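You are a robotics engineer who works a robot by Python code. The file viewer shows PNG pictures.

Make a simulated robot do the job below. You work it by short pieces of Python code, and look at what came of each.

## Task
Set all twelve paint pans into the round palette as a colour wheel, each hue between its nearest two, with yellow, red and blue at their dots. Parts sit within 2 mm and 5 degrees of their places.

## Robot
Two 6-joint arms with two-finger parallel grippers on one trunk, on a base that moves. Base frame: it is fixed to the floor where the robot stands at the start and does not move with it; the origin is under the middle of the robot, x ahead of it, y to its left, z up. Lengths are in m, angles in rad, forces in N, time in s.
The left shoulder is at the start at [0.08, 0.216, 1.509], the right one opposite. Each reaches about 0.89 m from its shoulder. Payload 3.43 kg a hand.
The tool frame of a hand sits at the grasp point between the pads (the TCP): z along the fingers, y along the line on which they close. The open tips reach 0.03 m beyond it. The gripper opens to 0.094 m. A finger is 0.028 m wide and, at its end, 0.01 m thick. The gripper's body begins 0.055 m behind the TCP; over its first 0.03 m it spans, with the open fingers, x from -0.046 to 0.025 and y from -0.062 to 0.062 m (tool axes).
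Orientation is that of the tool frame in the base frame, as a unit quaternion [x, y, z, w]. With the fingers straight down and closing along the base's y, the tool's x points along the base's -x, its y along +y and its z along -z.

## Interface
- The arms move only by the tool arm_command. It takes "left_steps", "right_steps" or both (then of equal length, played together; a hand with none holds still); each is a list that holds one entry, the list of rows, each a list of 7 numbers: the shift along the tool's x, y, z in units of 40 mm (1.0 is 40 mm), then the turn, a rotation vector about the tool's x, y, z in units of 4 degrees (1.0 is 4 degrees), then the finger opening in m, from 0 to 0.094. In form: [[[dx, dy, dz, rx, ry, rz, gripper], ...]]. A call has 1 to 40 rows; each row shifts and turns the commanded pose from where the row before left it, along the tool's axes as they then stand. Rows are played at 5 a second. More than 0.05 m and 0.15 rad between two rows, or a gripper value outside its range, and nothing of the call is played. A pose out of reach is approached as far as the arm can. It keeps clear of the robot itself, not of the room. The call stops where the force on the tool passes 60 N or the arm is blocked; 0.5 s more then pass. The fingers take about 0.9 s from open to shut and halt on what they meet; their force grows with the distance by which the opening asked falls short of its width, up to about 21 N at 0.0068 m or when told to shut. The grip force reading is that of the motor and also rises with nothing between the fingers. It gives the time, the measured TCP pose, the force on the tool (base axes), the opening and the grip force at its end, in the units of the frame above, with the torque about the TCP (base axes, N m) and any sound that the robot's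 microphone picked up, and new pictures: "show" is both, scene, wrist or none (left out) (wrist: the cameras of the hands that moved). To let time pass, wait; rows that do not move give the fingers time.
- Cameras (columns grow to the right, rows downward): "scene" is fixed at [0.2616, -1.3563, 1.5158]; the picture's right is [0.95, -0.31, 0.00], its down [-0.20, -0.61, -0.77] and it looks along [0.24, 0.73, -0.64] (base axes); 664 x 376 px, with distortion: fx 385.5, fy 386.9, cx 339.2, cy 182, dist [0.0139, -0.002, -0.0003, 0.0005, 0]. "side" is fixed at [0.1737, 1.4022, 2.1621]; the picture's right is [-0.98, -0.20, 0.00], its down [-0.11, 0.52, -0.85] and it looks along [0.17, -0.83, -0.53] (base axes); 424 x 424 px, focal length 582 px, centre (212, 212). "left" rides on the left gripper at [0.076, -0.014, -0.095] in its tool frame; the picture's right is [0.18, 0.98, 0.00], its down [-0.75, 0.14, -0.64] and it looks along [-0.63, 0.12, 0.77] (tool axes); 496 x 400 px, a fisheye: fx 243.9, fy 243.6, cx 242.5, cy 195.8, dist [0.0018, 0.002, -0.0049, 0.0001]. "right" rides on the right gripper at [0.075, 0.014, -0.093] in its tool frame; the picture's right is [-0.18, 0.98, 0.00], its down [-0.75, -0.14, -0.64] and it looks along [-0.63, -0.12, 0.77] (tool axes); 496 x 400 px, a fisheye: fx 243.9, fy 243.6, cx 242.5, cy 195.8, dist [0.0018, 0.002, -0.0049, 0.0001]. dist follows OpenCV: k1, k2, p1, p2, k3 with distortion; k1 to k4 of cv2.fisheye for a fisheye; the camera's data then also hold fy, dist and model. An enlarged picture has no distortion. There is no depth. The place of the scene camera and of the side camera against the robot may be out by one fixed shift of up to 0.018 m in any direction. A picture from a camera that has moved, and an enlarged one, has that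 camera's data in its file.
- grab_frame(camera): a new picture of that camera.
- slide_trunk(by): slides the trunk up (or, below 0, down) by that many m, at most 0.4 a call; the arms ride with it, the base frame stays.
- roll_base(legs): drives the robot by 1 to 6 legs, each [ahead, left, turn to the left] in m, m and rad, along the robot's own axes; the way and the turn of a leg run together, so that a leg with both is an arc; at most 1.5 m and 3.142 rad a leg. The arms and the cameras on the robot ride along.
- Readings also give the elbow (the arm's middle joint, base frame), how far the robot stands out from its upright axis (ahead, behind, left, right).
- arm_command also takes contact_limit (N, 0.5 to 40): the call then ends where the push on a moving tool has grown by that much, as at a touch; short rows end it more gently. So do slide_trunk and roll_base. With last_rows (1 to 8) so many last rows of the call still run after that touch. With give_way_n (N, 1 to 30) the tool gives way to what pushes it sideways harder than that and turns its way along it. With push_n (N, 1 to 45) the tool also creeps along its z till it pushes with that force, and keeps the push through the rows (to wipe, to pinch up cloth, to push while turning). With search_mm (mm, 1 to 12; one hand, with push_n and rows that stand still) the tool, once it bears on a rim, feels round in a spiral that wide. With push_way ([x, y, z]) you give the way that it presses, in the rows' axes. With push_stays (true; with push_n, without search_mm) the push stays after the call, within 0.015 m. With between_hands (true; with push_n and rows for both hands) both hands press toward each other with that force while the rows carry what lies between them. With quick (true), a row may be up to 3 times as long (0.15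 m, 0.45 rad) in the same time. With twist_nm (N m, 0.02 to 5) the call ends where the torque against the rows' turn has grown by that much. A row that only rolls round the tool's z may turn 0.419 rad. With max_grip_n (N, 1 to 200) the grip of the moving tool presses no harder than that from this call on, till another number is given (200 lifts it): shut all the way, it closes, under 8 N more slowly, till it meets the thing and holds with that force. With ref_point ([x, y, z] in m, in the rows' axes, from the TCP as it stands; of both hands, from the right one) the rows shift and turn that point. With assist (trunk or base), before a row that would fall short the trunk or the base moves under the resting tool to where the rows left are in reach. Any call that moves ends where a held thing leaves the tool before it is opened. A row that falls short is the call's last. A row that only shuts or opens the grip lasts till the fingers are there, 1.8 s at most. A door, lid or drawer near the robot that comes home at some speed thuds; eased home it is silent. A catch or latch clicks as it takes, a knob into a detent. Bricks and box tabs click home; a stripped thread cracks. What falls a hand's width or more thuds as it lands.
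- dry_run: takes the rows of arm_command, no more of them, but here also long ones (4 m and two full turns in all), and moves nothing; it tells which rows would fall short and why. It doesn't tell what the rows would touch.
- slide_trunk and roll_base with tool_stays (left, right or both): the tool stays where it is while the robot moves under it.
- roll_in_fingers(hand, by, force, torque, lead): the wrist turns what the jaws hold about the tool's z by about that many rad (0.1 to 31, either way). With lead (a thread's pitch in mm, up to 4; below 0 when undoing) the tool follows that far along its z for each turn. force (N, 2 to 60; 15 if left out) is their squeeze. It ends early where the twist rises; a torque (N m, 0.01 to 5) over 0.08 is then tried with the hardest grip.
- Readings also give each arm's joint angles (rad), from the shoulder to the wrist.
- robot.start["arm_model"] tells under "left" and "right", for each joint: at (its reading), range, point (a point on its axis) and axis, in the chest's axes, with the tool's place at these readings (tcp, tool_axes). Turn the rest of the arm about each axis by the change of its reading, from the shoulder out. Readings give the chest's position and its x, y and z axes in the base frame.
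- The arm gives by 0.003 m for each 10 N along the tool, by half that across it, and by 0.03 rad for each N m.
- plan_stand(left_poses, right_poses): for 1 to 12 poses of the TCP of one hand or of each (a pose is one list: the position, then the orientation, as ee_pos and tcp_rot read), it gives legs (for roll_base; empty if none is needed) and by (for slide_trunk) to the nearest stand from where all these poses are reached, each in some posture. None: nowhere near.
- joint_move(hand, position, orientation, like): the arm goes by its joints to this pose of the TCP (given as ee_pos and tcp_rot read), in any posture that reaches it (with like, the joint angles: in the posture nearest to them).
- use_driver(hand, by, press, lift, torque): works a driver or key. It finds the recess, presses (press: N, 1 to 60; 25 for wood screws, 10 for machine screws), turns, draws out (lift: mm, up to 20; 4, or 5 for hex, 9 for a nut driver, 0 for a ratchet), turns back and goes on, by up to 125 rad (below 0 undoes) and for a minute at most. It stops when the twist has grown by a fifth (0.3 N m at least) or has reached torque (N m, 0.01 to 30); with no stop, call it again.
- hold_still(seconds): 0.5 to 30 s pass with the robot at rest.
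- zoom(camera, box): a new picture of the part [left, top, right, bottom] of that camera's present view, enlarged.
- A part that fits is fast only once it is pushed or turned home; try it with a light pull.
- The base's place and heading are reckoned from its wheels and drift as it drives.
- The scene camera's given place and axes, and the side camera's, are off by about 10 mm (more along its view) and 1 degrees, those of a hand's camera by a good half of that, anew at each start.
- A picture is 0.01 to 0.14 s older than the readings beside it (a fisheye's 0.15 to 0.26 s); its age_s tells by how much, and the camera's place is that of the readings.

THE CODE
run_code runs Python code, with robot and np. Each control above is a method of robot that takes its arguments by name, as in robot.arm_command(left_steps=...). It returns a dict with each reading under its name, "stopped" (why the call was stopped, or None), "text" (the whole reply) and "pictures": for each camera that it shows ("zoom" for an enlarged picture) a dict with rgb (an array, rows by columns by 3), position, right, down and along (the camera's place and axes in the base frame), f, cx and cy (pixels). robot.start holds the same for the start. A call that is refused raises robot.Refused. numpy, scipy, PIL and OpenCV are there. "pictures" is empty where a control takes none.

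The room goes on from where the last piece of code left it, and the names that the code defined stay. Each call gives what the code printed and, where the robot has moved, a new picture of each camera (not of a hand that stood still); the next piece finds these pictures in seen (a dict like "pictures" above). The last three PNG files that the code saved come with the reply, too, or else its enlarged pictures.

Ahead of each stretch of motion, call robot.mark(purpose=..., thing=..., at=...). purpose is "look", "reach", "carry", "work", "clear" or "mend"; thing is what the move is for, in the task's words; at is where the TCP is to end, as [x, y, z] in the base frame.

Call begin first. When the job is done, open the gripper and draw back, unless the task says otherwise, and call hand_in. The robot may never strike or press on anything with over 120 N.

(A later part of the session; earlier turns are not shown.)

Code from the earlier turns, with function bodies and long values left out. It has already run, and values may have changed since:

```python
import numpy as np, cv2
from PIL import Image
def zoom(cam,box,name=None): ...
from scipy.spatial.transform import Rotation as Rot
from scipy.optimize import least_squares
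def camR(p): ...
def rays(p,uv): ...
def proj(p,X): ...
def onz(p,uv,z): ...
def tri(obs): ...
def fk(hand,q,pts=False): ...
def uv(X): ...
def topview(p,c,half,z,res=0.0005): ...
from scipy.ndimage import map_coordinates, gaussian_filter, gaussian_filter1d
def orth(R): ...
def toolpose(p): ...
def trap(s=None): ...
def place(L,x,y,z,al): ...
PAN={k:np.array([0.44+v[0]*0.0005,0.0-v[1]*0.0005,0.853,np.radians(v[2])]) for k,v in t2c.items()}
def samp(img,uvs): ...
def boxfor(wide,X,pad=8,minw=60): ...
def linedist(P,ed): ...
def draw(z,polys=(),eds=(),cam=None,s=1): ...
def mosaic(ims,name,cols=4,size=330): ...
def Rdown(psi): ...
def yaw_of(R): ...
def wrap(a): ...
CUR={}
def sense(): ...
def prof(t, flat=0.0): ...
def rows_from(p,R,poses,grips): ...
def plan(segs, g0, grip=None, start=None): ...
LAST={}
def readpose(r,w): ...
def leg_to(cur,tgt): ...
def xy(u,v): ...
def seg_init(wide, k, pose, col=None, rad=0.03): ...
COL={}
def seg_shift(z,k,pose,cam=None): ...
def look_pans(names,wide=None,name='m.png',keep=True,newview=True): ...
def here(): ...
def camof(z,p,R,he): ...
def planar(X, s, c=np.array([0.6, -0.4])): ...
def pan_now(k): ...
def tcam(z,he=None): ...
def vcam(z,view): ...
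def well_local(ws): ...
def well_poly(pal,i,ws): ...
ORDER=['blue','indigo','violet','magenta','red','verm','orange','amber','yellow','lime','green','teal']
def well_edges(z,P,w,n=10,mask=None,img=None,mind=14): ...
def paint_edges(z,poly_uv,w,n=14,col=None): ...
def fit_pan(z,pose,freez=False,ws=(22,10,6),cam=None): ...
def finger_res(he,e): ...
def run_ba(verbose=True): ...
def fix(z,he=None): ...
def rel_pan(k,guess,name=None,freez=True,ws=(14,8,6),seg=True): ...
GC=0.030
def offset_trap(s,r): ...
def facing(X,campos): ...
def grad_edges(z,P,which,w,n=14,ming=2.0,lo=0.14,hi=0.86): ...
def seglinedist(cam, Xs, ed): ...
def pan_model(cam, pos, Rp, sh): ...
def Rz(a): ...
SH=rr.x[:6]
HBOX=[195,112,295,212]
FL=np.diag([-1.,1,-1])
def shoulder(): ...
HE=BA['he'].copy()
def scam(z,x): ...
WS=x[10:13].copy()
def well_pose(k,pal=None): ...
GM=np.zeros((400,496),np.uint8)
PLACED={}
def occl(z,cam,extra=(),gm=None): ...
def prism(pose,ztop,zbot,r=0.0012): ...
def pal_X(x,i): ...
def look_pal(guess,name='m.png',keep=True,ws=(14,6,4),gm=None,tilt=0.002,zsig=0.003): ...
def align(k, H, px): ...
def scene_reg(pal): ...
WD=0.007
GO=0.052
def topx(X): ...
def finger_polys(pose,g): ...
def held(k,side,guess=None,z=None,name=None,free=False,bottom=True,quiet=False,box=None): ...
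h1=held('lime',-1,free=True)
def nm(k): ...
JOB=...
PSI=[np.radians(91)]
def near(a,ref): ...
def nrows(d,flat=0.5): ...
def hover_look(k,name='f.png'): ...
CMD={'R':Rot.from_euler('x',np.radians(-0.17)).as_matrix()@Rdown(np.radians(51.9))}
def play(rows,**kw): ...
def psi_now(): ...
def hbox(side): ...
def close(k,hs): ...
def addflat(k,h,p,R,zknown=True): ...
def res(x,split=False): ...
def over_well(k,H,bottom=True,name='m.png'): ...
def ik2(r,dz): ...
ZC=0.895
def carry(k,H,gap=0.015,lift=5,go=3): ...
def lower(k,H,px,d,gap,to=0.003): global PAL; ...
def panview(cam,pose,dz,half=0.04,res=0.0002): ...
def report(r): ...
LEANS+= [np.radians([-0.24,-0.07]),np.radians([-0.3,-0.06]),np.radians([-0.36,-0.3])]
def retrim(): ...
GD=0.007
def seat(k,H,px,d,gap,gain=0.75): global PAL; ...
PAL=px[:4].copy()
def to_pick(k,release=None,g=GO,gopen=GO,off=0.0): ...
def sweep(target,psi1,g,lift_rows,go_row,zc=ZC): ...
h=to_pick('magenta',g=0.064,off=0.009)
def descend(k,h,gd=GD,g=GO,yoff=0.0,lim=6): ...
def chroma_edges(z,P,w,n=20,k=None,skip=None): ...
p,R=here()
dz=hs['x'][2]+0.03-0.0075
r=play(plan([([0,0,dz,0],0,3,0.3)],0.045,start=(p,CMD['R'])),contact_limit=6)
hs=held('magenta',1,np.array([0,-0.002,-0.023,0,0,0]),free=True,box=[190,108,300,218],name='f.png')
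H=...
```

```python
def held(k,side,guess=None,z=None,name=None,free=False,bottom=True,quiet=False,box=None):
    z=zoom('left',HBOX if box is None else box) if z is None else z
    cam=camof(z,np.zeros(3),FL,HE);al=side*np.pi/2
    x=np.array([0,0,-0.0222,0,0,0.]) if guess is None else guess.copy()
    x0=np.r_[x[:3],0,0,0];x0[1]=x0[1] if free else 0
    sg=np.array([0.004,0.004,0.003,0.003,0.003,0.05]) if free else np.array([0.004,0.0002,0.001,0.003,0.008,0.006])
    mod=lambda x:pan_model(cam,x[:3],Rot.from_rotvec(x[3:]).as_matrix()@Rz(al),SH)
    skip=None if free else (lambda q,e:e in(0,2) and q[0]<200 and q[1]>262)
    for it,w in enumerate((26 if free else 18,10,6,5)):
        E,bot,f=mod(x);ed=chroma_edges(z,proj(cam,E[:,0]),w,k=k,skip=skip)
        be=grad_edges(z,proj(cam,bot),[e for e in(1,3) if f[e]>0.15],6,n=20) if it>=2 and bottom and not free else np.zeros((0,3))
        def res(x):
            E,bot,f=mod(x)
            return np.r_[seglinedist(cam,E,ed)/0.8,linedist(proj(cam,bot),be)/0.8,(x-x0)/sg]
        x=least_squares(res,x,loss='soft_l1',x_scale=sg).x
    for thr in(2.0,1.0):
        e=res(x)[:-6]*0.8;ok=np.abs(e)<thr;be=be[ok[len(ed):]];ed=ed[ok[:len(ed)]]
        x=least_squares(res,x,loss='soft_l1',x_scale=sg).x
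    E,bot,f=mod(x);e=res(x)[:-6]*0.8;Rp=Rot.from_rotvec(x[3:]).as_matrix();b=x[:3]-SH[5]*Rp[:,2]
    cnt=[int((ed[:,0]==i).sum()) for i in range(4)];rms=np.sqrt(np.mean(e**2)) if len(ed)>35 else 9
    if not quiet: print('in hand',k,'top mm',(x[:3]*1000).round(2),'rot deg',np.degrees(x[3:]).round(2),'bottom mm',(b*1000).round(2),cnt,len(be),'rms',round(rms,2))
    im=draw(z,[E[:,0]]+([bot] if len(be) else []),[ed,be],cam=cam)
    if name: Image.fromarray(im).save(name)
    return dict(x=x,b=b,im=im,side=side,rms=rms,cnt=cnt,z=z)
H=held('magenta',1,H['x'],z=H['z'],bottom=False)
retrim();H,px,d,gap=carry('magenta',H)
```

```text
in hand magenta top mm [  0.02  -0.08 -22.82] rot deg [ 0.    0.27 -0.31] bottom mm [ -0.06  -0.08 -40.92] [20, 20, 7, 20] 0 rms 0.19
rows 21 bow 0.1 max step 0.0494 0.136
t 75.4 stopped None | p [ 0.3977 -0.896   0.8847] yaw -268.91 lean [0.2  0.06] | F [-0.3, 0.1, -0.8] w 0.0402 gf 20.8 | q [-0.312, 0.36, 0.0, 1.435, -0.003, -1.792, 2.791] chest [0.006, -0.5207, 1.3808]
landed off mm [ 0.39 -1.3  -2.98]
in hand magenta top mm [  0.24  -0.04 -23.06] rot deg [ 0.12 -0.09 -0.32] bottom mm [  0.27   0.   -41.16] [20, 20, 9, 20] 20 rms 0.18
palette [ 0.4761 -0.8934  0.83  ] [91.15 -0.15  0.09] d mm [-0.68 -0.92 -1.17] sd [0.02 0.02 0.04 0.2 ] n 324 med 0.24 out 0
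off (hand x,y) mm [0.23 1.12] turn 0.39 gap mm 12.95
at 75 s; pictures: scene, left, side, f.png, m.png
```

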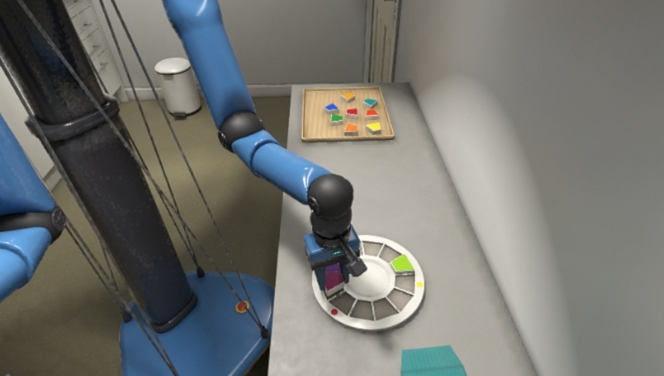

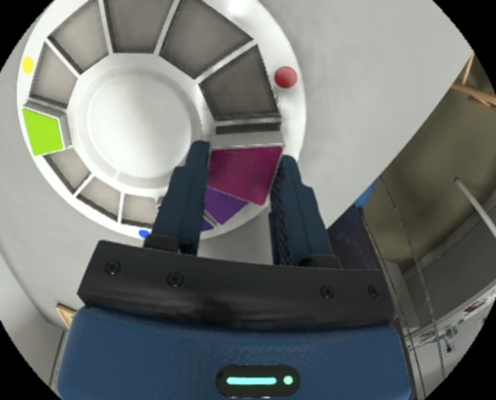

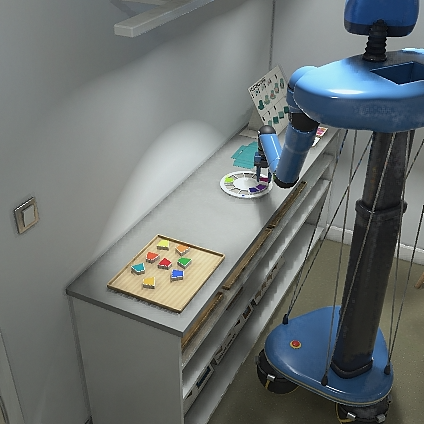

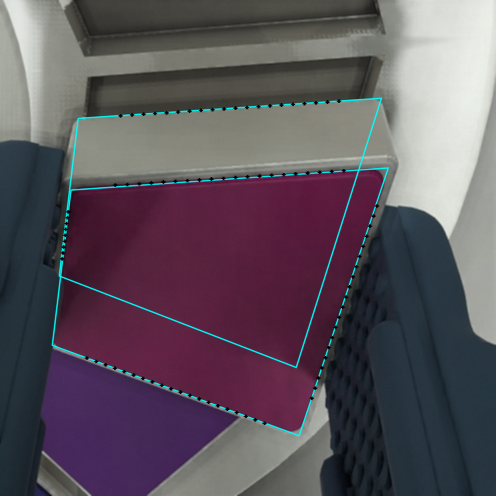

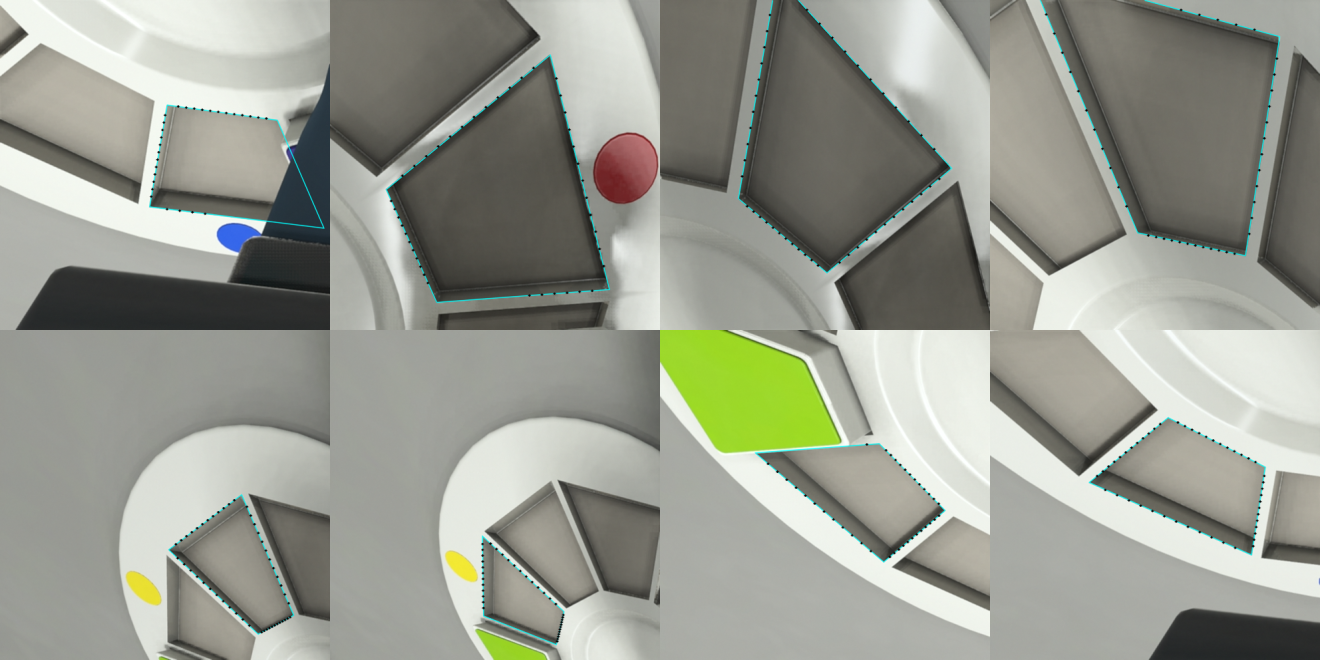

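```python
def retrim():
    l=np.mean(LEANS[-8:],0)*0.3;psi=yaw_of(CMD['R']);psi+=0.2*wrap(yaw_of(here()[1])-psi)
    CMD['R']=Rot.from_rotvec([l[1],-l[0],0]).as_matrix()@Rdown(psi)
def shrink(d,b=0.0004):
    # small corrections tend to overshoot a little
    d=d.copy();n=np.hypot(d[0],d[1]);d[:2]*=max(0.6,1-b/max(n,1e-9));d[3]*=0.6 if abs(d[3])<0.015 else 1;return d
def put(k,H,px,d,gap):
    H,px,d,gap=lower(k,H,px,shrink(d),gap)
    if np.hypot(d[0],d[1])<0.0015: H,px,d,gap=seat(k,H,px,d,gap,gain=0.65)
    return H,px,d,gap
H,px,d,gap=put('magenta',H,px,d,gap)
```

```text
rows 4 max step 0.0041 0.002
t 76.4 stopped None | p [ 0.3966 -0.8935  0.8738] yaw -268.35 lean [0.24 0.11] | F [0.2, 0.4, 0.1] w 0.0402 gf 21.1 | q [-0.312, 0.351, 0.0, 1.415, -0.003, -1.765, 2.8] chest [0.0058, -0.521, 1.3808]
in hand magenta top mm [  0.23  -0.04 -23.04] rot deg [ 0.1  -0.03 -0.3 ] bottom mm [  0.24  -0.01 -41.14] [20, 20, 9, 20] 20 rms 0.16
palette [ 0.4761 -0.8909  0.8286] [91.2  -0.04  0.03] d mm [ 0.06  2.43 -1.31] sd [0.02 0.02 0.04 0.21] n 315 med 0.22 out 2
off (hand x,y) mm [ 0.5  -0.14] turn -0.07 gap mm 3.91
rows 7 max step 0.0023 0.0
t 78.5 stopped stopped in row 7 (left hand): the force on the tool changed by as much as was asked; the commanded pose now lies on the row's line, as far along as the tool got | p [ 0.3965 -0.8923  0.8633] yaw -268.47 lean [0.15 0.08] | F [0.2, -0.8, 0.8] w 0.0402 gf 20.9 | q [-0.312, 0.351, 0.0, 1.388, -0.003, -1.737, 2.8] chest [0.0057, -0.5207, 1.3808]
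in hand magenta top mm [  0.16  -0.07 -22.89] rot deg [-0.    0.02 -0.33] bottom mm [  0.15  -0.07 -40.99] [20, 20, 9, 20] 0 rms 0.09
palette [ 0.4765 -0.8914  0.8305] [91.19 -0.12 -0.01] d mm [ 0.33 -0.43  1.9 ] sd [0.02 0.02 0.04 0.22] n 304 med 0.25 out 3
off (hand x,y) mm [-0.16 -0.3 ] turn -0.01 gap mm -7.08
at 79 s; pictures: scene, left, side, f.png
```

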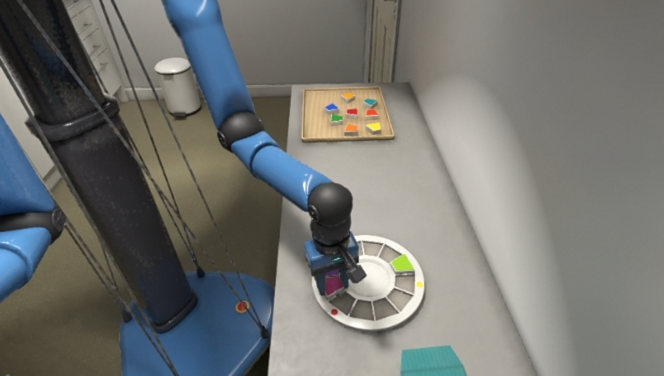

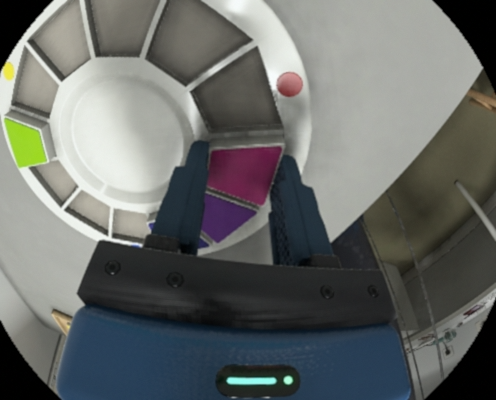

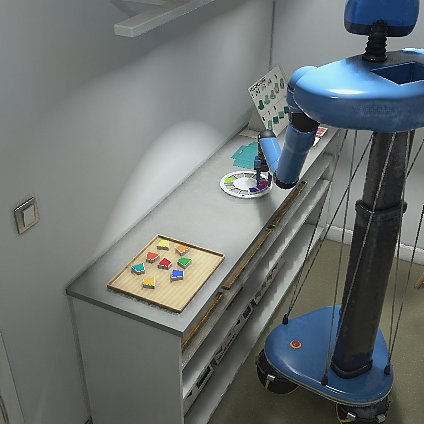

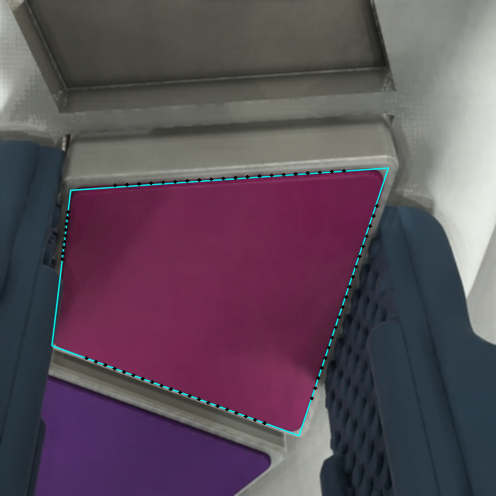

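```python
PLACED['magenta']=None
PALM=np.array([0.4765,-0.8925,0.8305,np.radians(91.2)])
def lower(k,H,px,d,gap,to=0.003):
    global PAL
    PAL=px[:4].copy();p,R=here();psi_now();dz=to-gap
    assert np.hypot(d[0],d[1])<0.008 and abs(d[3])<0.06 and H['rms']<1
    robot.mark(purpose='carry',thing=nm(k),at=[float(x) for x in p+d[:3]+[0,0,dz]])
    r=play(plan([(d,0,3,0),([0,0,dz,0],0,5,0)],GC,start=(p,CMD['R'])))
    H2=held(k,H['side'],H['x'],box=hbox(H['side']),name='f.png')
    px=look_pal(PAL,name=None,ws=(16,10,5,4));d,gap=align(k,H2,px)
    return H2,px,d,gap
def seat(k,H,px,d,gap,gain=0.65):
    global PAL
    PAL=px[:4].copy();p,R=here();psi_now();dz=-(gap+WD+0.001);d=d*gain
    robot.mark(purpose='carry',thing=nm(k),at=[float(x) for x in p+d[:3]+[0,0,dz]])
    r=play(plan([(d,0,2,0),([0,0,dz,0],0,7,0.5)],GC,start=(p,CMD['R'])),contact_limit=5)
    H2=held(k,H['side'],H['x'],box=hbox(H['side']),name='f.png',bottom=False)
    px=look_pal(PAL,name=None,ws=(16,10,5,4));d,gap=align(k,H2,px)
    return H2,px,d,gap
def over_well(k,H,bottom=True,name='m.png'):
    H=held(k,H['side'],H['x'],box=hbox(H['side']),name='f.png',bottom=bottom)
    px=look_pal(PAL,name=name,ws=(18,12,6,4));d,gap=align(k,H,px)
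    return H,px,d,gap
def grip(k,h):
    hs=descend(k,h,gd=0.0072)
    assert LAST['stopped'] is None and np.abs(hs['x'][:2]).max()<0.003 and hs['rms']<1
    H=close(k,hs);assert 0.0393<LAST['left_grip_width']<0.0412
    return H
h=to_pick('teal',release='magenta')
H=grip('teal',h)
```

```text
t 79.3 stopped None | p [ 0.3965 -0.8924  0.8629] yaw -268.47 lean [0.15 0.11] | F [-0.9, 0.1, 0.4] w 0.0522 gf 0.1 | q [-0.312, 0.351, 0.0, 1.386, -0.003, -1.737, 2.8] chest [0.0058, -0.521, 1.3808]
rows 26 bow 0.03 max step 0.0447 0.052
t 84.9 stopped None | p [ 0.7621 -0.189   0.8861] yaw 38.45 lean [0.21 0.04] | F [-0.3, 0.7, 0.4] w 0.0522 gf 0.1 | q [1.339, 0.782, 0.0, 0.719, 0.0, -1.497, 0.222] chest [0.0058, -0.5208, 1.3808]
in hand teal top mm [ -0.9    2.14 -45.73] rot deg [0.05 0.11 0.03] bottom mm [ -0.94   2.16 -63.83] [20, 20, 20, 20] 0 rms 0.13
vs known place mm [-0.94  0.41  0.08]
rows 6 max step 0.0055 0.0
t 86.4 stopped None | p [ 0.7601 -0.1882  0.8638] yaw 38.42 lean [0.24 0.1 ] | F [0.3, -1.4, 0.0] w 0.0522 gf 0.1 | q [1.34, 0.812, 0.0, 0.59, 0.0, -1.398, 0.22] chest [0.006, -0.5206, 1.3808]
in hand teal top mm [  0.58   0.6  -24.38] rot deg [ 0.03 -0.08  0.03] bottom mm [  0.61   0.61 -42.48] [20, 20, 20, 20] 0 rms 0.16
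t 87.0 stopped None | p [ 0.7596 -0.188   0.8633] yaw 38.48 lean [0.31 0.11] | F [0.5, 0.0, -0.5] w 0.0403 gf 21.4 | q [1.34, 0.812, 0.0, 0.586, 0.0, -1.396, 0.22] chest [0.0059, -0.5208, 1.3808]
in hand teal top mm [  0.89   1.35 -22.28] rot deg [-0.01 -0.01 -0.04] bottom mm [  0.89   1.34 -40.38] [8, 20, 20, 20] 0 rms 0.12
at 87 s; pictures: scene, left, side, f.png, m.png
```

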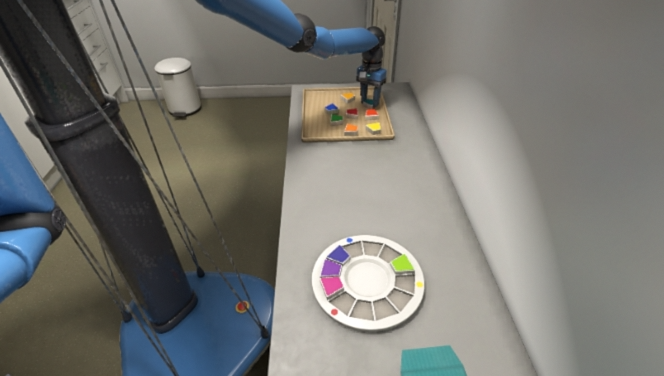

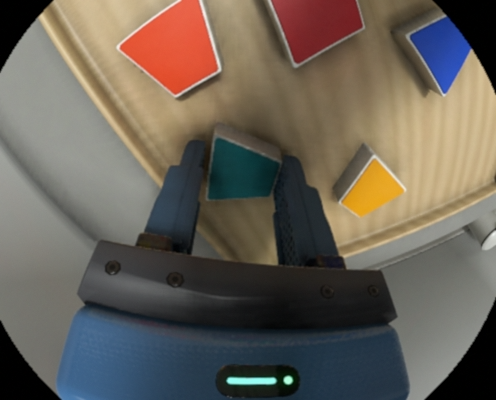

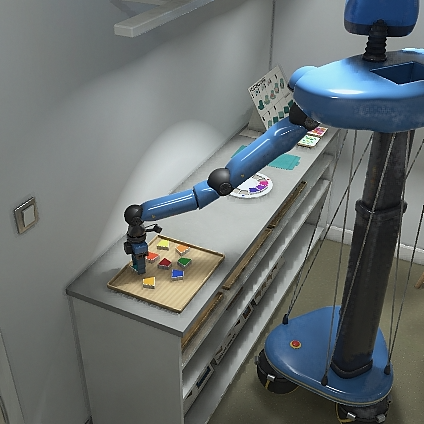

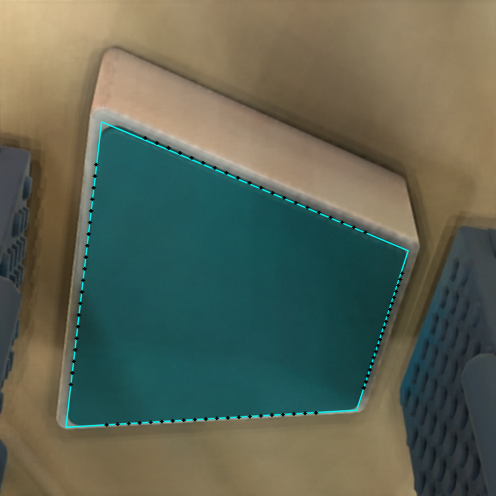

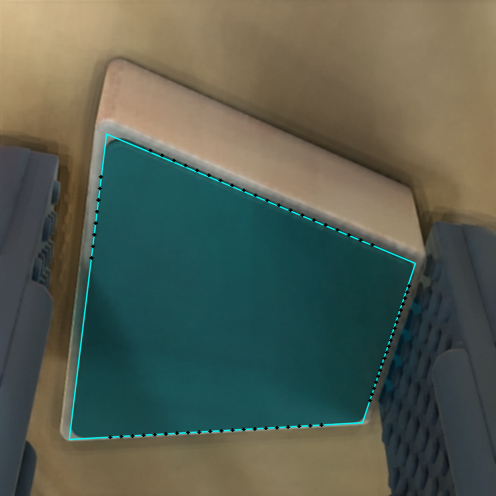

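```python
def still(g,n=1): return [[0.,0,0,0,0,0,g]]*n
def carry(k,H,gap=0.018,lift=5,go=3):
    global PAL
    PAL=PALM.copy();side,a,b=JOB[k];w=well_pose(k);psi1=near(w[3]-side*np.pi/2,np.radians(b))
    H['x'][1]=0;H['x'][5]=0;H['b'][1]=0
    tg=np.r_[w[:2],w[2]+gap]-Rz(psi1)@H['b']
    retrim();rows=sweep(tg,psi1,GC,lift,go,zc=ZC);rows=rows+still(GC)
    robot.mark(purpose='carry',thing=nm(k),at=[float(x) for x in tg])
    r=play(rows);PSI[0]=psi1
    print('landed off mm',((here()[0]-tg)*1000).round(2))
    return over_well(k,H)
def lower(k,H,px,d,gap,to=0.003):
    global PAL
    PAL=px[:4].copy();p,R=here();psi_now();dz=to-gap
    assert np.hypot(d[0],d[1])<0.008 and abs(d[3])<0.06 and H['rms']<1
    robot.mark(purpose='carry',thing=nm(k),at=[float(x) for x in p+d[:3]+[0,0,dz]])
    r=play(plan([(d,0,3,0),([0,0,dz,0],0,5,0)],GC,start=(p,CMD['R']))+still(GC,2))
    H2=held(k,H['side'],H['x'],box=hbox(H['side']),name='f.png')
    px=look_pal(PAL,name=None,ws=(16,10,5,4));d,gap=align(k,H2,px)
    return H2,px,d,gap
H,px,d,gap=carry('teal',H)
```

```text
rows 39 bow 0.0 max step 0.0222 0.141
t 95.2 stopped None | p [ 0.5144 -0.8224  0.8868] yaw -208.64 lean [ 0.29 -0.1 ] | F [0.0, 0.4, 0.3] w 0.0402 gf 20.9 | q [-0.021, 0.344, 0.0, 1.468, -0.002, -1.805, -2.733] chest [0.0058, -0.5209, 1.3808]
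landed off mm [-0.71  0.09 -1.81]
in hand teal top mm [  0.76  -0.1  -22.12] rot deg [ 0.02  0.04 -0.37] bottom mm [  0.75  -0.09 -40.22] [8, 18, 20, 20] 20 rms 0.2
palette [ 0.475  -0.8929  0.8308] [91.26  0.   -0.05] d mm [-1.51 -0.38  0.31] sd [0.02 0.03 0.06 0.27] n 267 med 0.18 out 0
off (hand x,y) mm [0.95 0.88] turn 0.37 gap mm 16.04
at 95 s; pictures: scene, left, side, f.png, m.png
```

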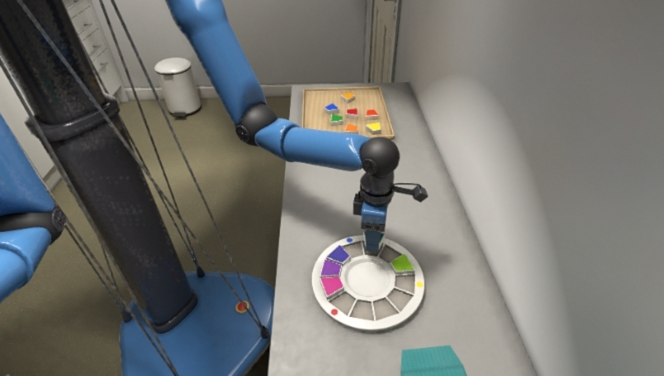

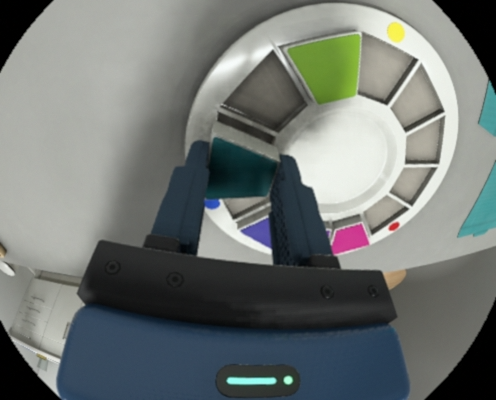

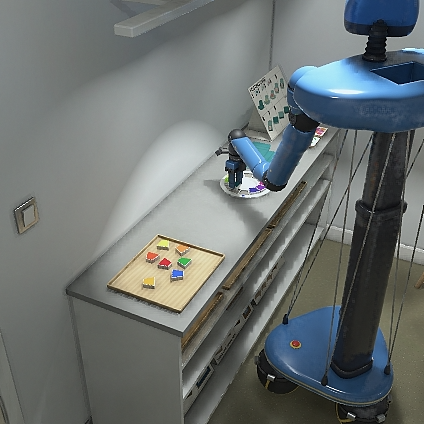

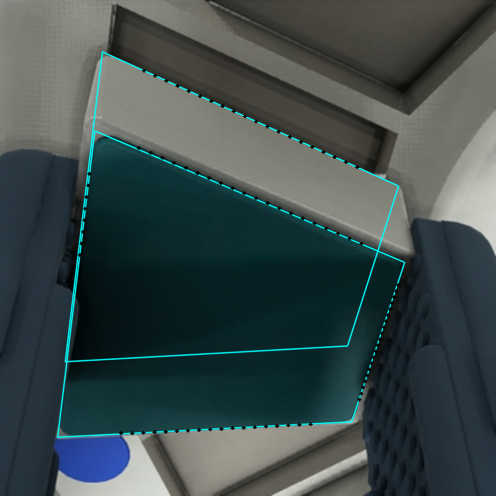

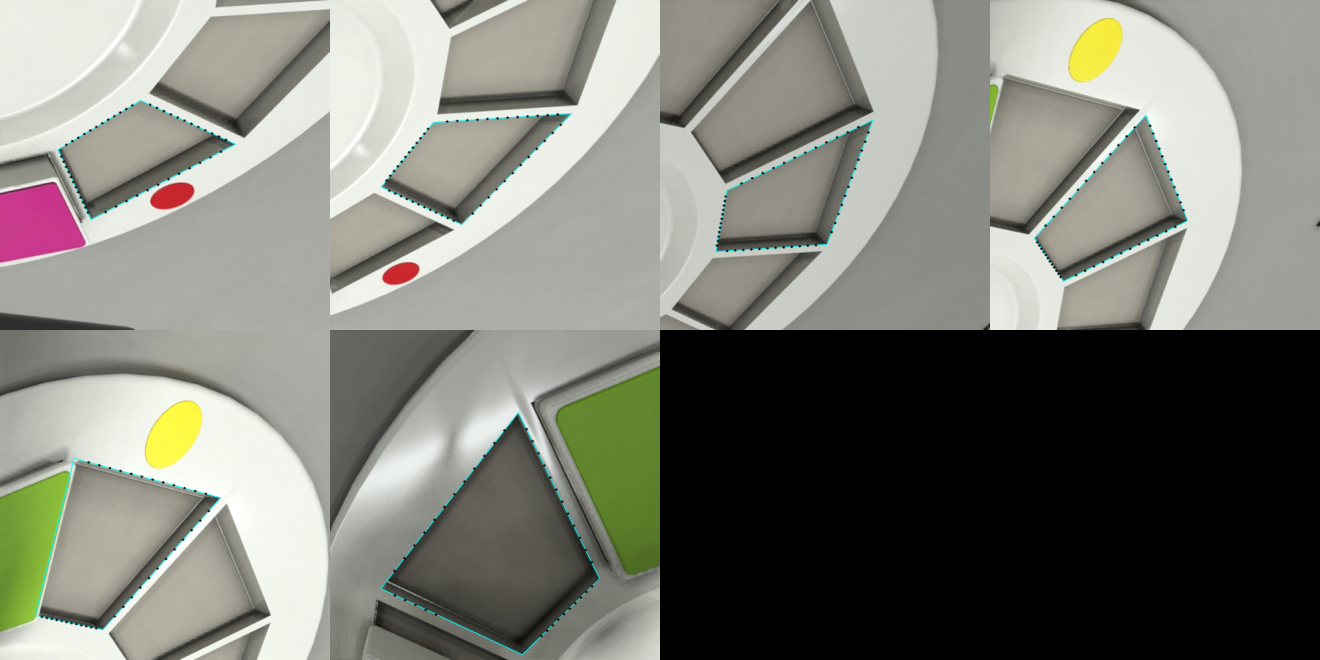

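```python
OFF={}
def placed_pose(k,pal,o=None):
    o=(np.mean(OFF[k],0) if k in OFF else np.array([0,0,0.0109,0])) if o is None else o
    w=well_pose(k,pal[:4]);return np.r_[w[:3]+Rz(w[3])@o[:3],w[3]+o[3]]
def pan_vis(k,pal,gm):
    X=place(trap(),*placed_pose(k,pal));X=np.vstack([X,(X+np.roll(X,1,0))/2]);u=proj(fix(CUR['wide']),X)
    vis=np.array([(3<=a<493 and 3<=b<397 and not gm[int(b),int(a)] and np.hypot(a-243,b-196)<262) for a,b in u]);return X,vis
def note_placed(px,gm=None,name=None):
    gm=GM if gm is None else gm;ims=[]
    for k in PLACED:
        X,vis=pan_vis(k,px,gm)
        if vis.sum()<7: continue
        z=zoom('left',boxfor(CUR['wide'],X,pad=8,minw=82));cam=fix(z);m=occl(z,cam,(),gm)
        sk=lambda q,e: not(0<=q[0]<496 and 0<=q[1]<496) or m[int(q[1]),int(q[0])]
        o=np.array([0,0,0.0109,0]);Rt=Rot.from_rotvec([px[4],px[5],0]).as_matrix()
        def mod(o):
            q=placed_pose(k,px,o);return pan_model(cam,px[:3]+Rt@(q[:3]-px[:3]),Rt@Rz(q[3]),SH)[0]
        for w in(10,5):
            ed=chroma_edges(z,proj(cam,mod(o)[:,0]),w,k=k,skip=sk)
            o=least_squares(lambda o:np.r_[seglinedist(cam,mod(o),ed)/0.8,(o[2]-0.0109)/0.0002],o,loss='soft_l1',x_scale=0.001).x
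        e=seglinedist(cam,mod(o),ed);cnt=[int((ed[:,0]==i).sum()) for i in range(4)]
        print('placed',k,'radial,tangential,height mm',(o[:3]*1000).round(2),'turn',np.degrees(o[3]).round(2),cnt,np.median(np.abs(e)).round(2))
        if min(cnt)>=6 and np.median(np.abs(e))<0.6: OFF.setdefault(k,[]).append(o)
        ims.append(draw(z,[mod(o)[:,0]],[ed]))
    if name and ims: mosaic(ims,name,min(4,len(ims)))
note_placed(px)
H,px,d,gap=lower('teal',H,px,d,gap);note_placed(px)
if np.hypot(d[0],d[1])<0.0015: H,px,d,gap=seat('teal',H,px,d,gap,gain=0.8)
```

```text
placed lime radial,tangential,height mm [ 0.25 -0.26 11.27] turn 0.15 [20, 20, 20, 20] 0.06
rows 5 max step 0.0051 0.004
t 96.7 stopped None | p [ 0.5142 -0.8235  0.8735] yaw -208.14 lean [ 0.27 -0.06] | F [-0.3, -1.2, -0.9] w 0.0402 gf 21.5 | q [-0.024, 0.339, 0.0, 1.433, -0.002, -1.768, -2.721] chest [0.0059, -0.5209, 1.3808]
in hand teal top mm [  0.73  -0.09 -22.06] rot deg [-0.02  0.09 -0.37] bottom mm [  0.7   -0.1  -40.16] [8, 20, 20, 20] 20 rms 0.12
palette [ 0.4753 -0.8919  0.8309] [91.24  0.   -0.01] d mm [0.34 1.02 0.06] sd [0.03 0.03 0.07 0.26] n 263 med 0.21 out 0
off (hand x,y) mm [ 0.01 -0.42] turn -0.19 gap mm 2.59
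placed lime radial,tangential,height mm [ 0.26 -0.19 11.25] turn 0.17 [20, 20, 20, 20] 0.06
rows 7 max step 0.002 0.001
t 98.3 stopped None | p [ 0.5147 -0.8229  0.8655] yaw -208.62 lean [0.1  0.09] | F [1.2, 0.5, 2.8] w 0.0402 gf 21.1 | q [-0.021, 0.339, 0.0, 1.401, -0.002, -1.738, -2.73] chest [0.0056, -0.5213, 1.381]
in hand teal top mm [  0.83  -0.07 -22.21] rot deg [ 0.02  0.04 -0.32] bottom mm [  0.82  -0.06 -40.31] [8, 20, 20, 20] 0 rms 0.12
palette [ 0.4753 -0.8926  0.8305] [91.25  0.13  0.06] d mm [-0.07 -0.7  -0.33] sd [0.03 0.03 0.09 0.22] n 260 med 0.16 out 0
off (hand x,y) mm [0.45 0.33] turn 0.21 gap mm -6.59
at 98 s; pictures: scene, left, side, f.png
```

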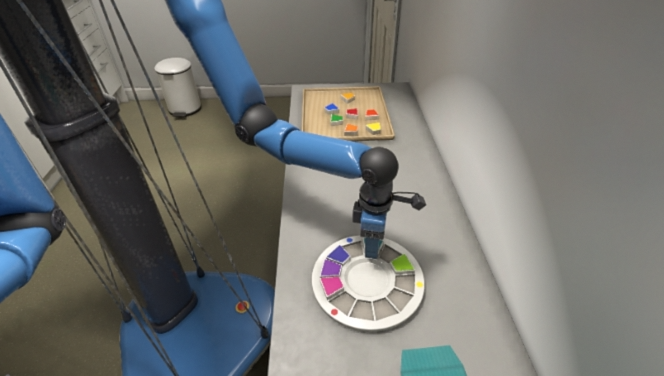

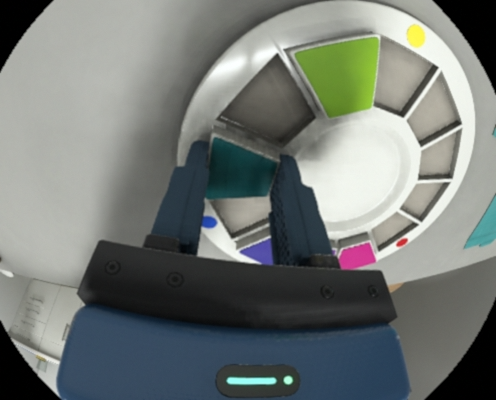

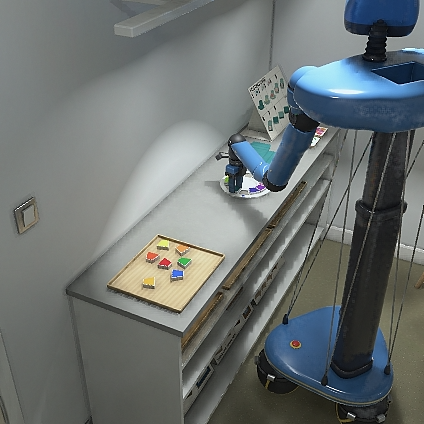

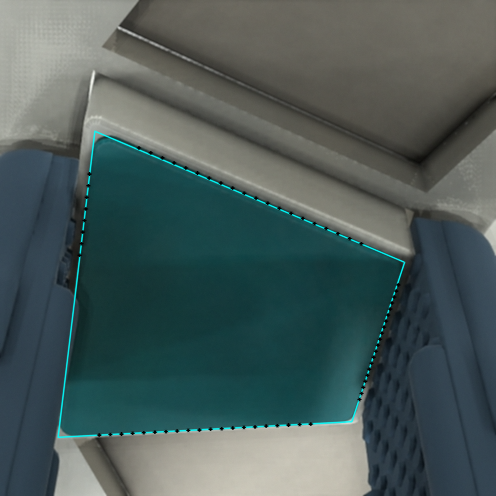

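```python
PLACED['teal']=None
def to_pick(k,release=None,g=GO,gopen=GO,off=0.0):
    side,a,b=JOB[k];psi1=near(PAN[k][3]-side*np.pi/2,np.radians(a))
    tg=[PAN[k][0]+off*np.cos(PAN[k][3]),PAN[k][1]+off*np.sin(PAN[k][3]),PAN[k][2]+0.03+0.012]
    if release:
        robot.mark(purpose='clear',thing=nm(release),at=[float(x) for x in here()[0]]);play([[0,0,0,0,0,0,gopen]])
    retrim();rows=sweep(tg,psi1,gopen,4,2,zc=0.893)+still(g)
    robot.mark(purpose='reach',thing=nm(k),at=[float(x) for x in tg])
    r=play(rows);PSI[0]=psi1
    return hover_look(k)
def grip(k,h):
    hs=descend(k,h,gd=0.0075)
    assert LAST['stopped'] is None and np.abs(hs['x'][:2]).max()<0.003 and hs['rms']<1
    H=close(k,hs);assert 0.0393<LAST['left_grip_width']<0.0412
    return H
h=to_pick('orange',release='teal')
H=grip('orange',h)
H,px,d,gap=carry('orange',H);note_placed(px)
```

```text
t 99.1 stopped None | p [ 0.5144 -0.822   0.8634] yaw -208.66 lean [0.22 0.06] | F [0.0, -0.9, 0.0] w 0.0521 gf 0.1 | q [-0.023, 0.339, 0.0, 1.4, -0.002, -1.737, -2.73] chest [0.0059, -0.521, 1.3819]
rows 18 bow 0.01 max step 0.0432 0.134
t 103.2 stopped None | p [ 0.6367 -0.3356  0.8833] yaw -119.6 lean [0.26 0.01] | F [-0.4, -1.2, 0.7] w 0.0521 gf 0.1 | q [1.154, 0.211, 0.0, 1.644, 0.002, -1.852, -2.349] chest [0.0058, -0.5209, 1.3819]
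in hand orange top mm [ -0.71  -0.79 -42.89] rot deg [-0.06  0.09  0.  ] bottom mm [ -0.74  -0.81 -60.99] [20, 20, 20, 20] 0 rms 0.12
vs known place mm [-0.48  1.07  0.13]
rows 6 max step 0.0049 0.0
t 104.8 stopped None | p [ 0.6352 -0.3352  0.8638] yaw -119.56 lean [ 0.22 -0.  ] | F [0.2, 0.1, 0.0] w 0.0521 gf 0.0 | q [1.157, 0.201, 0.0, 1.593, 0.002, -1.791, -2.354] chest [0.0059, -0.5208, 1.3819]
in hand orange top mm [ -0.4    1.63 -22.37] rot deg [-0.11 -0.07  0.07] bottom mm [ -0.38   1.59 -40.47] [20, 20, 20, 20] 0 rms 0.12
t 105.6 stopped None | p [ 0.6353 -0.3353  0.8635] yaw -119.56 lean [ 0.22 -0.01] | F [-0.3, 0.2, 0.3] w 0.0403 gf 21.0 | q [1.157, 0.201, 0.0, 1.593, 0.002, -1.789, -2.354] chest [0.0059, -0.5209, 1.3819]
in hand orange top mm [ -0.64  -0.08 -21.35] rot deg [-0.08 -0.13 -0.33] bottom mm [ -0.6   -0.1  -39.45] [9, 20, 20, 20] 0 rms 0.17
rows 23 bow 0.01 max step 0.0446 0.143
t 110.5 stopped None | p [ 0.479  -0.9732  0.8859] yaw 1.08 lean [0.22 0.09] | F [0.1, 0.3, -0.4] w 0.0403 gf 21.6 | q [-0.229, 0.723, 0.0, 0.831, -0.003, -1.553, 1.138] chest [0.0058, -0.5212, 1.3819]
landed off mm [ 0.22 -0.85 -1.56]
in hand orange top mm [ -0.36   0.01 -21.6 ] rot deg [-0.08 -0.22 -0.3 ] bottom mm [ -0.29  -0.02 -39.7 ] [9, 20, 20, 20] 20 rms 0.14
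palette [ 0.4771 -0.8923  0.8314] [91.14 -0.13  0.09] d mm [0.62 0.2  0.85] sd [0.02 0.03 0.06 0.25] n 157 med 0.21 out 0
off (hand x,y) mm [-0.1   1.02] turn 0.38 gap mm 15.34
placed indigo radial,tangential,height mm [-0.58  0.23 10.88] turn 0.15 [20, 20, 20, 20] 0.19
placed violet radial,tangential,height mm [-0.06  0.46 10.78] turn -0.14 [20, 20, 20, 20] 0.13
placed magenta radial,tangential,height mm [ 0.42 -0.34 10.8 ] turn 0.02 [20, 20, 20, 20] 0.06
placed teal radial,tangential,height mm [ 0.4  -0.27 10.87] turn -0.16 [20, 20, 20, 20] 0.04
at 111 s; pictures: scene, left, side, f.png, m.png
```

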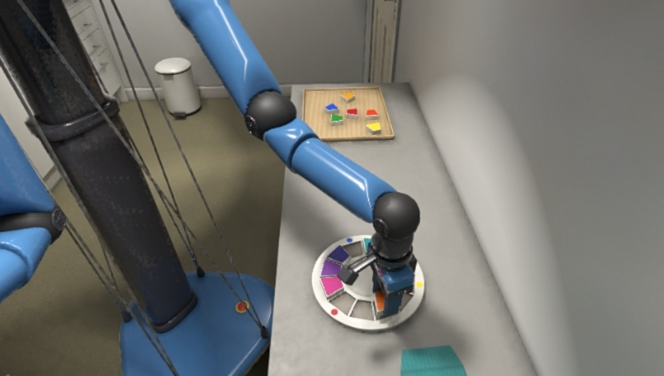

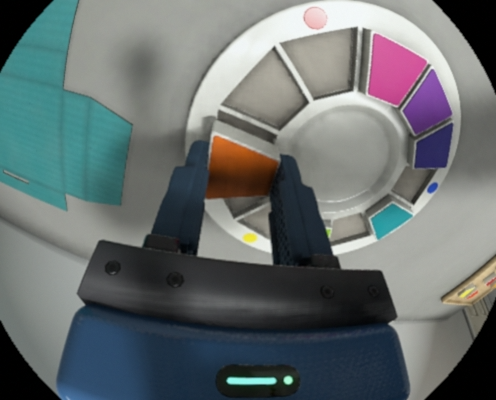

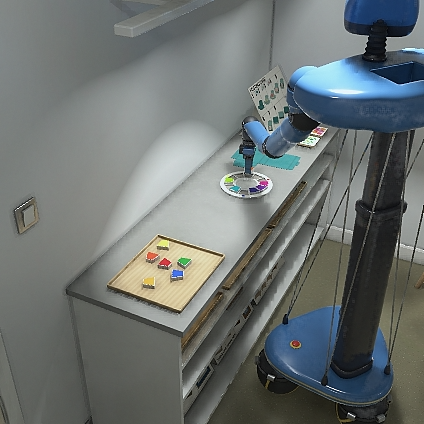

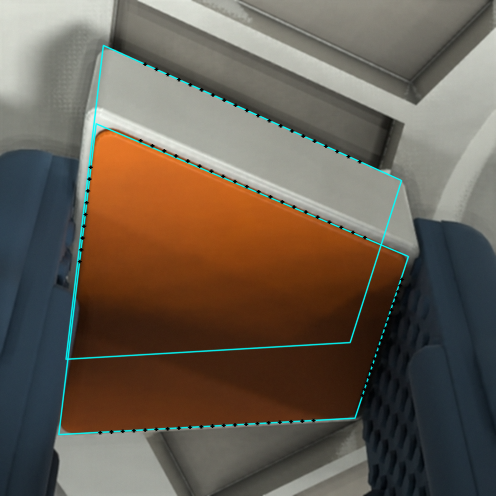

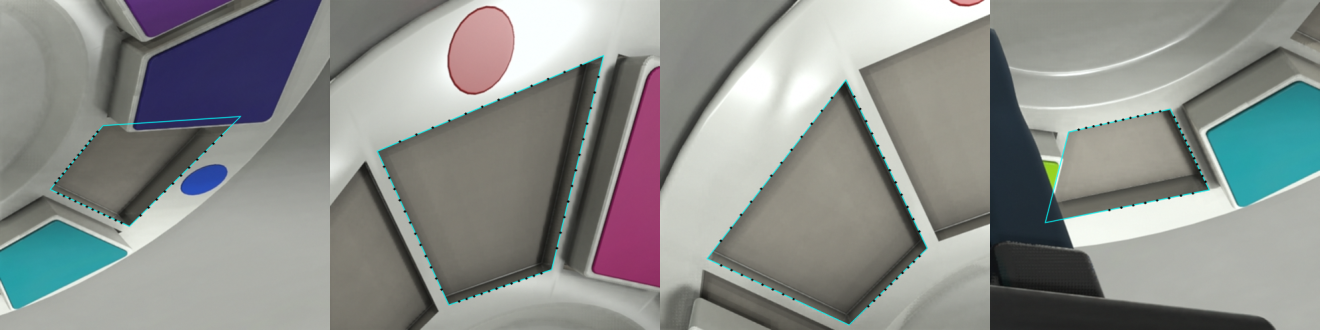

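```python
def look_pal(guess,name='m.png',keep=False,ws=(16,10,5,4),gm=None,tilt=0.002,zsig=0.003):
    wide=CUR['wide'];gm=GM if gm is None else gm;zs={};zp={};guess=np.array(guess[:4])
    for i in range(12):
        k=ORDER[i]
        if k in PLACED:
            X,vis=pan_vis(k,guess,gm)
            if vis.sum()>=4: zp[k]=zoom('left',boxfor(wide,X[vis],pad=8,minw=82))
            continue
        X=well_poly(guess,i,WS);X=np.vstack([X,(X+np.roll(X,1,0))/2]);u=proj(fix(wide),X)
        vis=np.array([(0<=a<496 and 0<=b<400 and not gm[int(b),int(a)] and np.hypot(a-243,b-196)<262) for a,b in u])
        if vis.sum()>=2: zs[i]=zoom('left',boxfor(wide,X[vis],pad=8,minw=82))
    ks=list(zp);o0={k:(np.mean(OFF[k],0) if k in OFF else np.array([0,0,0.0109,0])) for k in ks}
    x=np.concatenate([guess,[0,0]]+[o0[k] for k in ks]);x0=x.copy()
    sg=np.concatenate([[0.005,0.005,zsig,0.02,tilt,tilt]]+[[0.00015,0.00015,0.00015,0.002] if k in OFF else [0.0005,0.0005,0.0002,0.006] for k in ks])
    cams={i:fix(z) for i,z in {**zs,**zp}.items()};imgs={i:gaussian_filter(z['rgb'].astype(float).mean(2),0.8) for i,z in zs.items()}
    def pmod(x,k):
        j=6+4*ks.index(k);q=placed_pose(k,x,x[j:j+4]);Rt=Rot.from_rotvec([x[4],x[5],0]).as_matrix()
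        return pan_model(cams[k],x[:3]+Rt@(q[:3]-x[:3]),Rt@Rz(q[3]),SH)[0]
    pm={k:occl(z,cams[k],(),gm) for k,z in zp.items()}
    for w in ws:
        ex=[prism(well_pose(k,x[:4]),x[2]+0.0108,x[2],0.0016) for k in PLACED]
        eds={i:well_edges(z,proj(cams[i],pal_X(x,i)),w,mask=occl(z,cams[i],ex,gm),img=imgs[i],n=12,mind=10) for i,z in zs.items()}
        for k,z in zp.items():
            m=pm[k];eds[k]=chroma_edges(z,proj(cams[k],pmod(x,k)[:,0]),w,n=10,k=k,skip=lambda q,e:not(0<=q[0]<496 and 0<=q[1]<496) or m[int(q[1]),int(q[0])])
        def res(x): return np.concatenate([linedist(proj(cams[i],pal_X(x,i)),eds[i])/0.7 for i in zs]+[seglinedist(cams[k],pmod(x,k),eds[k])/0.7 for k in ks]+[(x-x0)/sg])
        nr=len(res(x))-len(x)
        def rho(zq):
            a=np.array([np.log1p(zq),1/(1+zq),-1/(1+zq)**2]) if w<10 else np.array([2*(np.sqrt(1+zq)-1),(1+zq)**-.5,-.5*(1+zq)**-1.5])
            a[0,nr:]=zq[nr:];a[1,nr:]=1;a[2,nr:]=0;return a
        rr=least_squares(res,x,loss=rho,x_scale=sg,max_nfev=30);x=rr.x
    e=res(x)[:nr]*0.7;sd=np.sqrt(np.diag(np.linalg.inv(rr.jac.T@rr.jac)))
    print('palette',x[:3],np.degrees(x[3:6]).round(2),'d mm',((x[:3]-guess[:3])*1000).round(2),'sd',(sd[:4]*1000).round(2),'wells',sum(len(eds[i]) for i in zs),'pans',sum(len(eds[k]) for k in ks),'med',np.median(np.abs(e)).round(2),'out',int((np.abs(e)>2).sum()))
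    assert np.median(np.abs(e))<0.6 and nr>80
    if name: mosaic([draw(zs[i],[pal_X(x,i)],[eds[i]]) for i in zs]+[draw(zp[k],[pmod(x,k)[:,0]],[eds[k]]) for k in ks],name,cols=5,size=264)
    return x[:6]
px=look_pal(PALM,name=None);d,gap=align('orange',H,px)
def put(k,H,px,d,gap):
    H,px,d,gap=lower(k,H,px,shrink(d),gap);note_placed(px)
    if np.hypot(d[0],d[1])<0.0015: H,px,d,gap=seat(k,H,px,d,gap,gain=0.7)
    return H,px,d,gap
H,px,d,gap=put('orange',H,px,d,gap)
```

```text
palette [ 0.4771 -0.8923  0.8313] [91.14 -0.13  0.09] d mm [0.62 0.2  0.85] sd [0.02 0.03 0.05 0.24] wells 157 pans 160 med 0.15 out 0
off (hand x,y) mm [-0.09  1.02] turn 0.38 gap mm 15.35
rows 5 max step 0.0048 0.002
t 112.0 stopped None | p [ 0.4798 -0.9724  0.8739] yaw 1.56 lean [0.14 0.11] | F [0.4, 0.7, 0.1] w 0.0403 gf 20.9 | q [-0.227, 0.731, 0.0, 0.775, -0.003, -1.508, 1.145] chest [0.0059, -0.5211, 1.3819]
in hand orange top mm [ -0.4    0.01 -21.52] rot deg [-0.06 -0.18 -0.29] bottom mm [ -0.34  -0.01 -39.62] [9, 20, 20, 20] 20 rms 0.15
palette [ 0.4766 -0.8915  0.831 ] [91.19 -0.11  0.11] d mm [-0.5   0.77 -0.38] sd [0.02 0.03 0.05 0.27] wells 153 pans 160 med 0.18 out 0
off (hand x,y) mm [-0.97  0.77] turn -0.06 gap mm 3.41
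placed indigo radial,tangential,height mm [-0.56  0.26 10.88] turn 0.17 [20, 20, 20, 20] 0.22
placed violet radial,tangential,height mm [ 0.15 -0.04 10.34] turn -0.14 [20, 20, 20, 20] 0.12
placed magenta radial,tangential,height mm [ 0.45 -0.46 10.61] turn 0.03 [20, 20, 20, 20] 0.09
placed teal radial,tangential,height mm [ 0.44 -0.26 10.82] turn -0.14 [20, 20, 20, 20] 0.08
rows 7 max step 0.0022 0.0
t 113.7 stopped stopped in row 6 (left hand): the force on the tool changed by as much as was asked; the commanded pose now lies on the row's line, as far along as the tool got | p [ 0.4788 -0.9726  0.8678] yaw 1.62 lean [0.12 0.31] | F [-0.2, 0.4, -0.8] w 0.0403 gf 21.0 | q [-0.227, 0.738, 0.0, 0.745, -0.003, -1.487, 1.147] chest [0.0057, -0.5209, 1.3819]
in hand orange top mm [ -0.39   0.01 -21.55] rot deg [-0.07 -0.19 -0.27] bottom mm [ -0.33  -0.01 -39.65] [9, 20, 20, 20] 0 rms 0.14
palette [ 0.4769 -0.8917  0.8316] [91.23 -0.11  0.  ] d mm [ 0.33 -0.2   0.6 ] sd [0.02 0.04 0.06 0.3 ] wells 147 pans 160 med 0.16 out 0
off (hand x,y) mm [-0.4   0.29] turn -0.13 gap mm -2.72
at 114 s; pictures: scene, left, side, f.png
```

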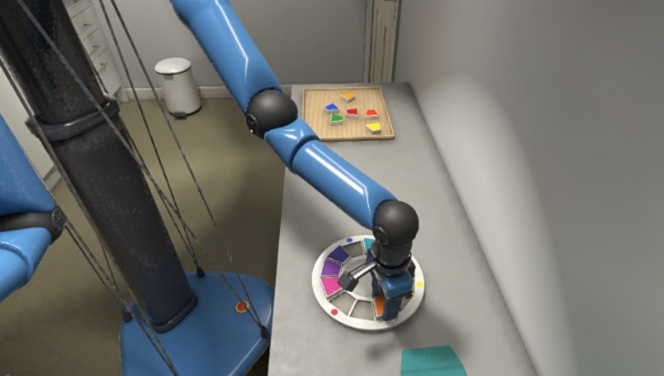

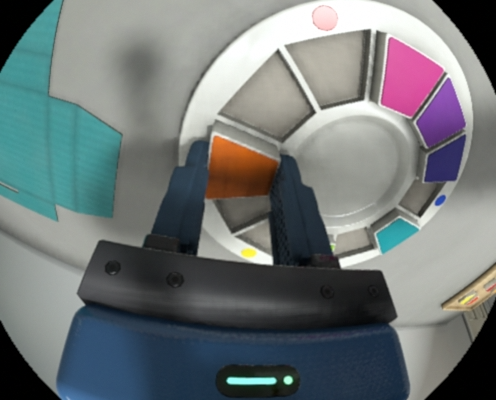

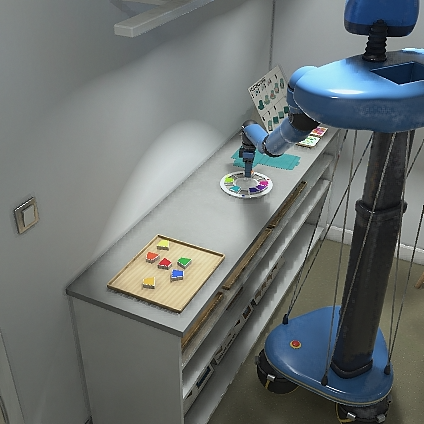

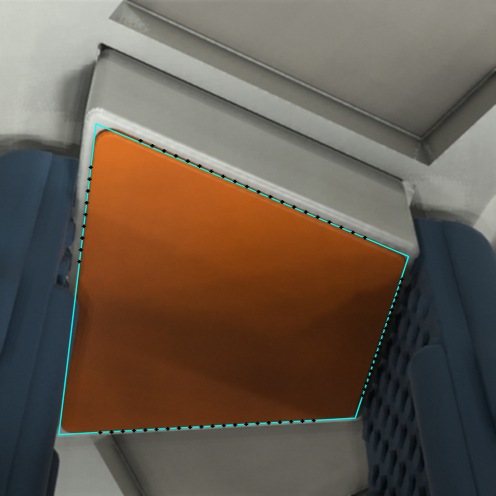

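```python
OFF['violet']=OFF['violet'][:1]
def finish(k,H,px,d,gap):
    global PAL
    PAL=px[:4].copy();p,R=here();psi_now();dz=-(gap+WD+0.001)
    robot.mark(purpose='carry',thing=nm(k),at=[float(x) for x in p+[0,0,dz]])
    r=play(plan([([d[0]*0.5,d[1]*0.5,dz,0],0,4,0.4)],GC,start=(p,CMD['R'])),contact_limit=5)
    H2=held(k,H['side'],H['x'],box=hbox(H['side']),name='f.png',bottom=False)
    px=look_pal(PAL,name=None);d,gap=align(k,H2,px)
    return H2,px,d,gap
H,px,d,gap=finish('orange',H,px,d,gap)
```

```text
rows 4 max step 0.0019 0.0
t 114.8 stopped None | p [ 0.4777 -0.9721  0.8636] yaw 1.52 lean [0.11 0.23] | F [0.2, 0.4, 0.8] w 0.0403 gf 21.2 | q [-0.229, 0.737, 0.0, 0.731, -0.003, -1.471, 1.147] chest [0.0057, -0.5209, 1.382]
in hand orange top mm [ -0.39   0.   -21.54] rot deg [-0.07 -0.16 -0.28] bottom mm [ -0.34  -0.02 -39.64] [9, 20, 20, 20] 0 rms 0.15
palette [ 0.4763 -0.8918  0.8314] [91.19  0.    0.07] d mm [-0.62 -0.1  -0.16] sd [0.02 0.03 0.06 0.3 ] wells 142 pans 160 med 0.2 out 0
off (hand x,y) mm [ 0.21 -0.24] turn -0.08 gap mm -7.09
at 115 s; pictures: scene, left, side, f.png
```

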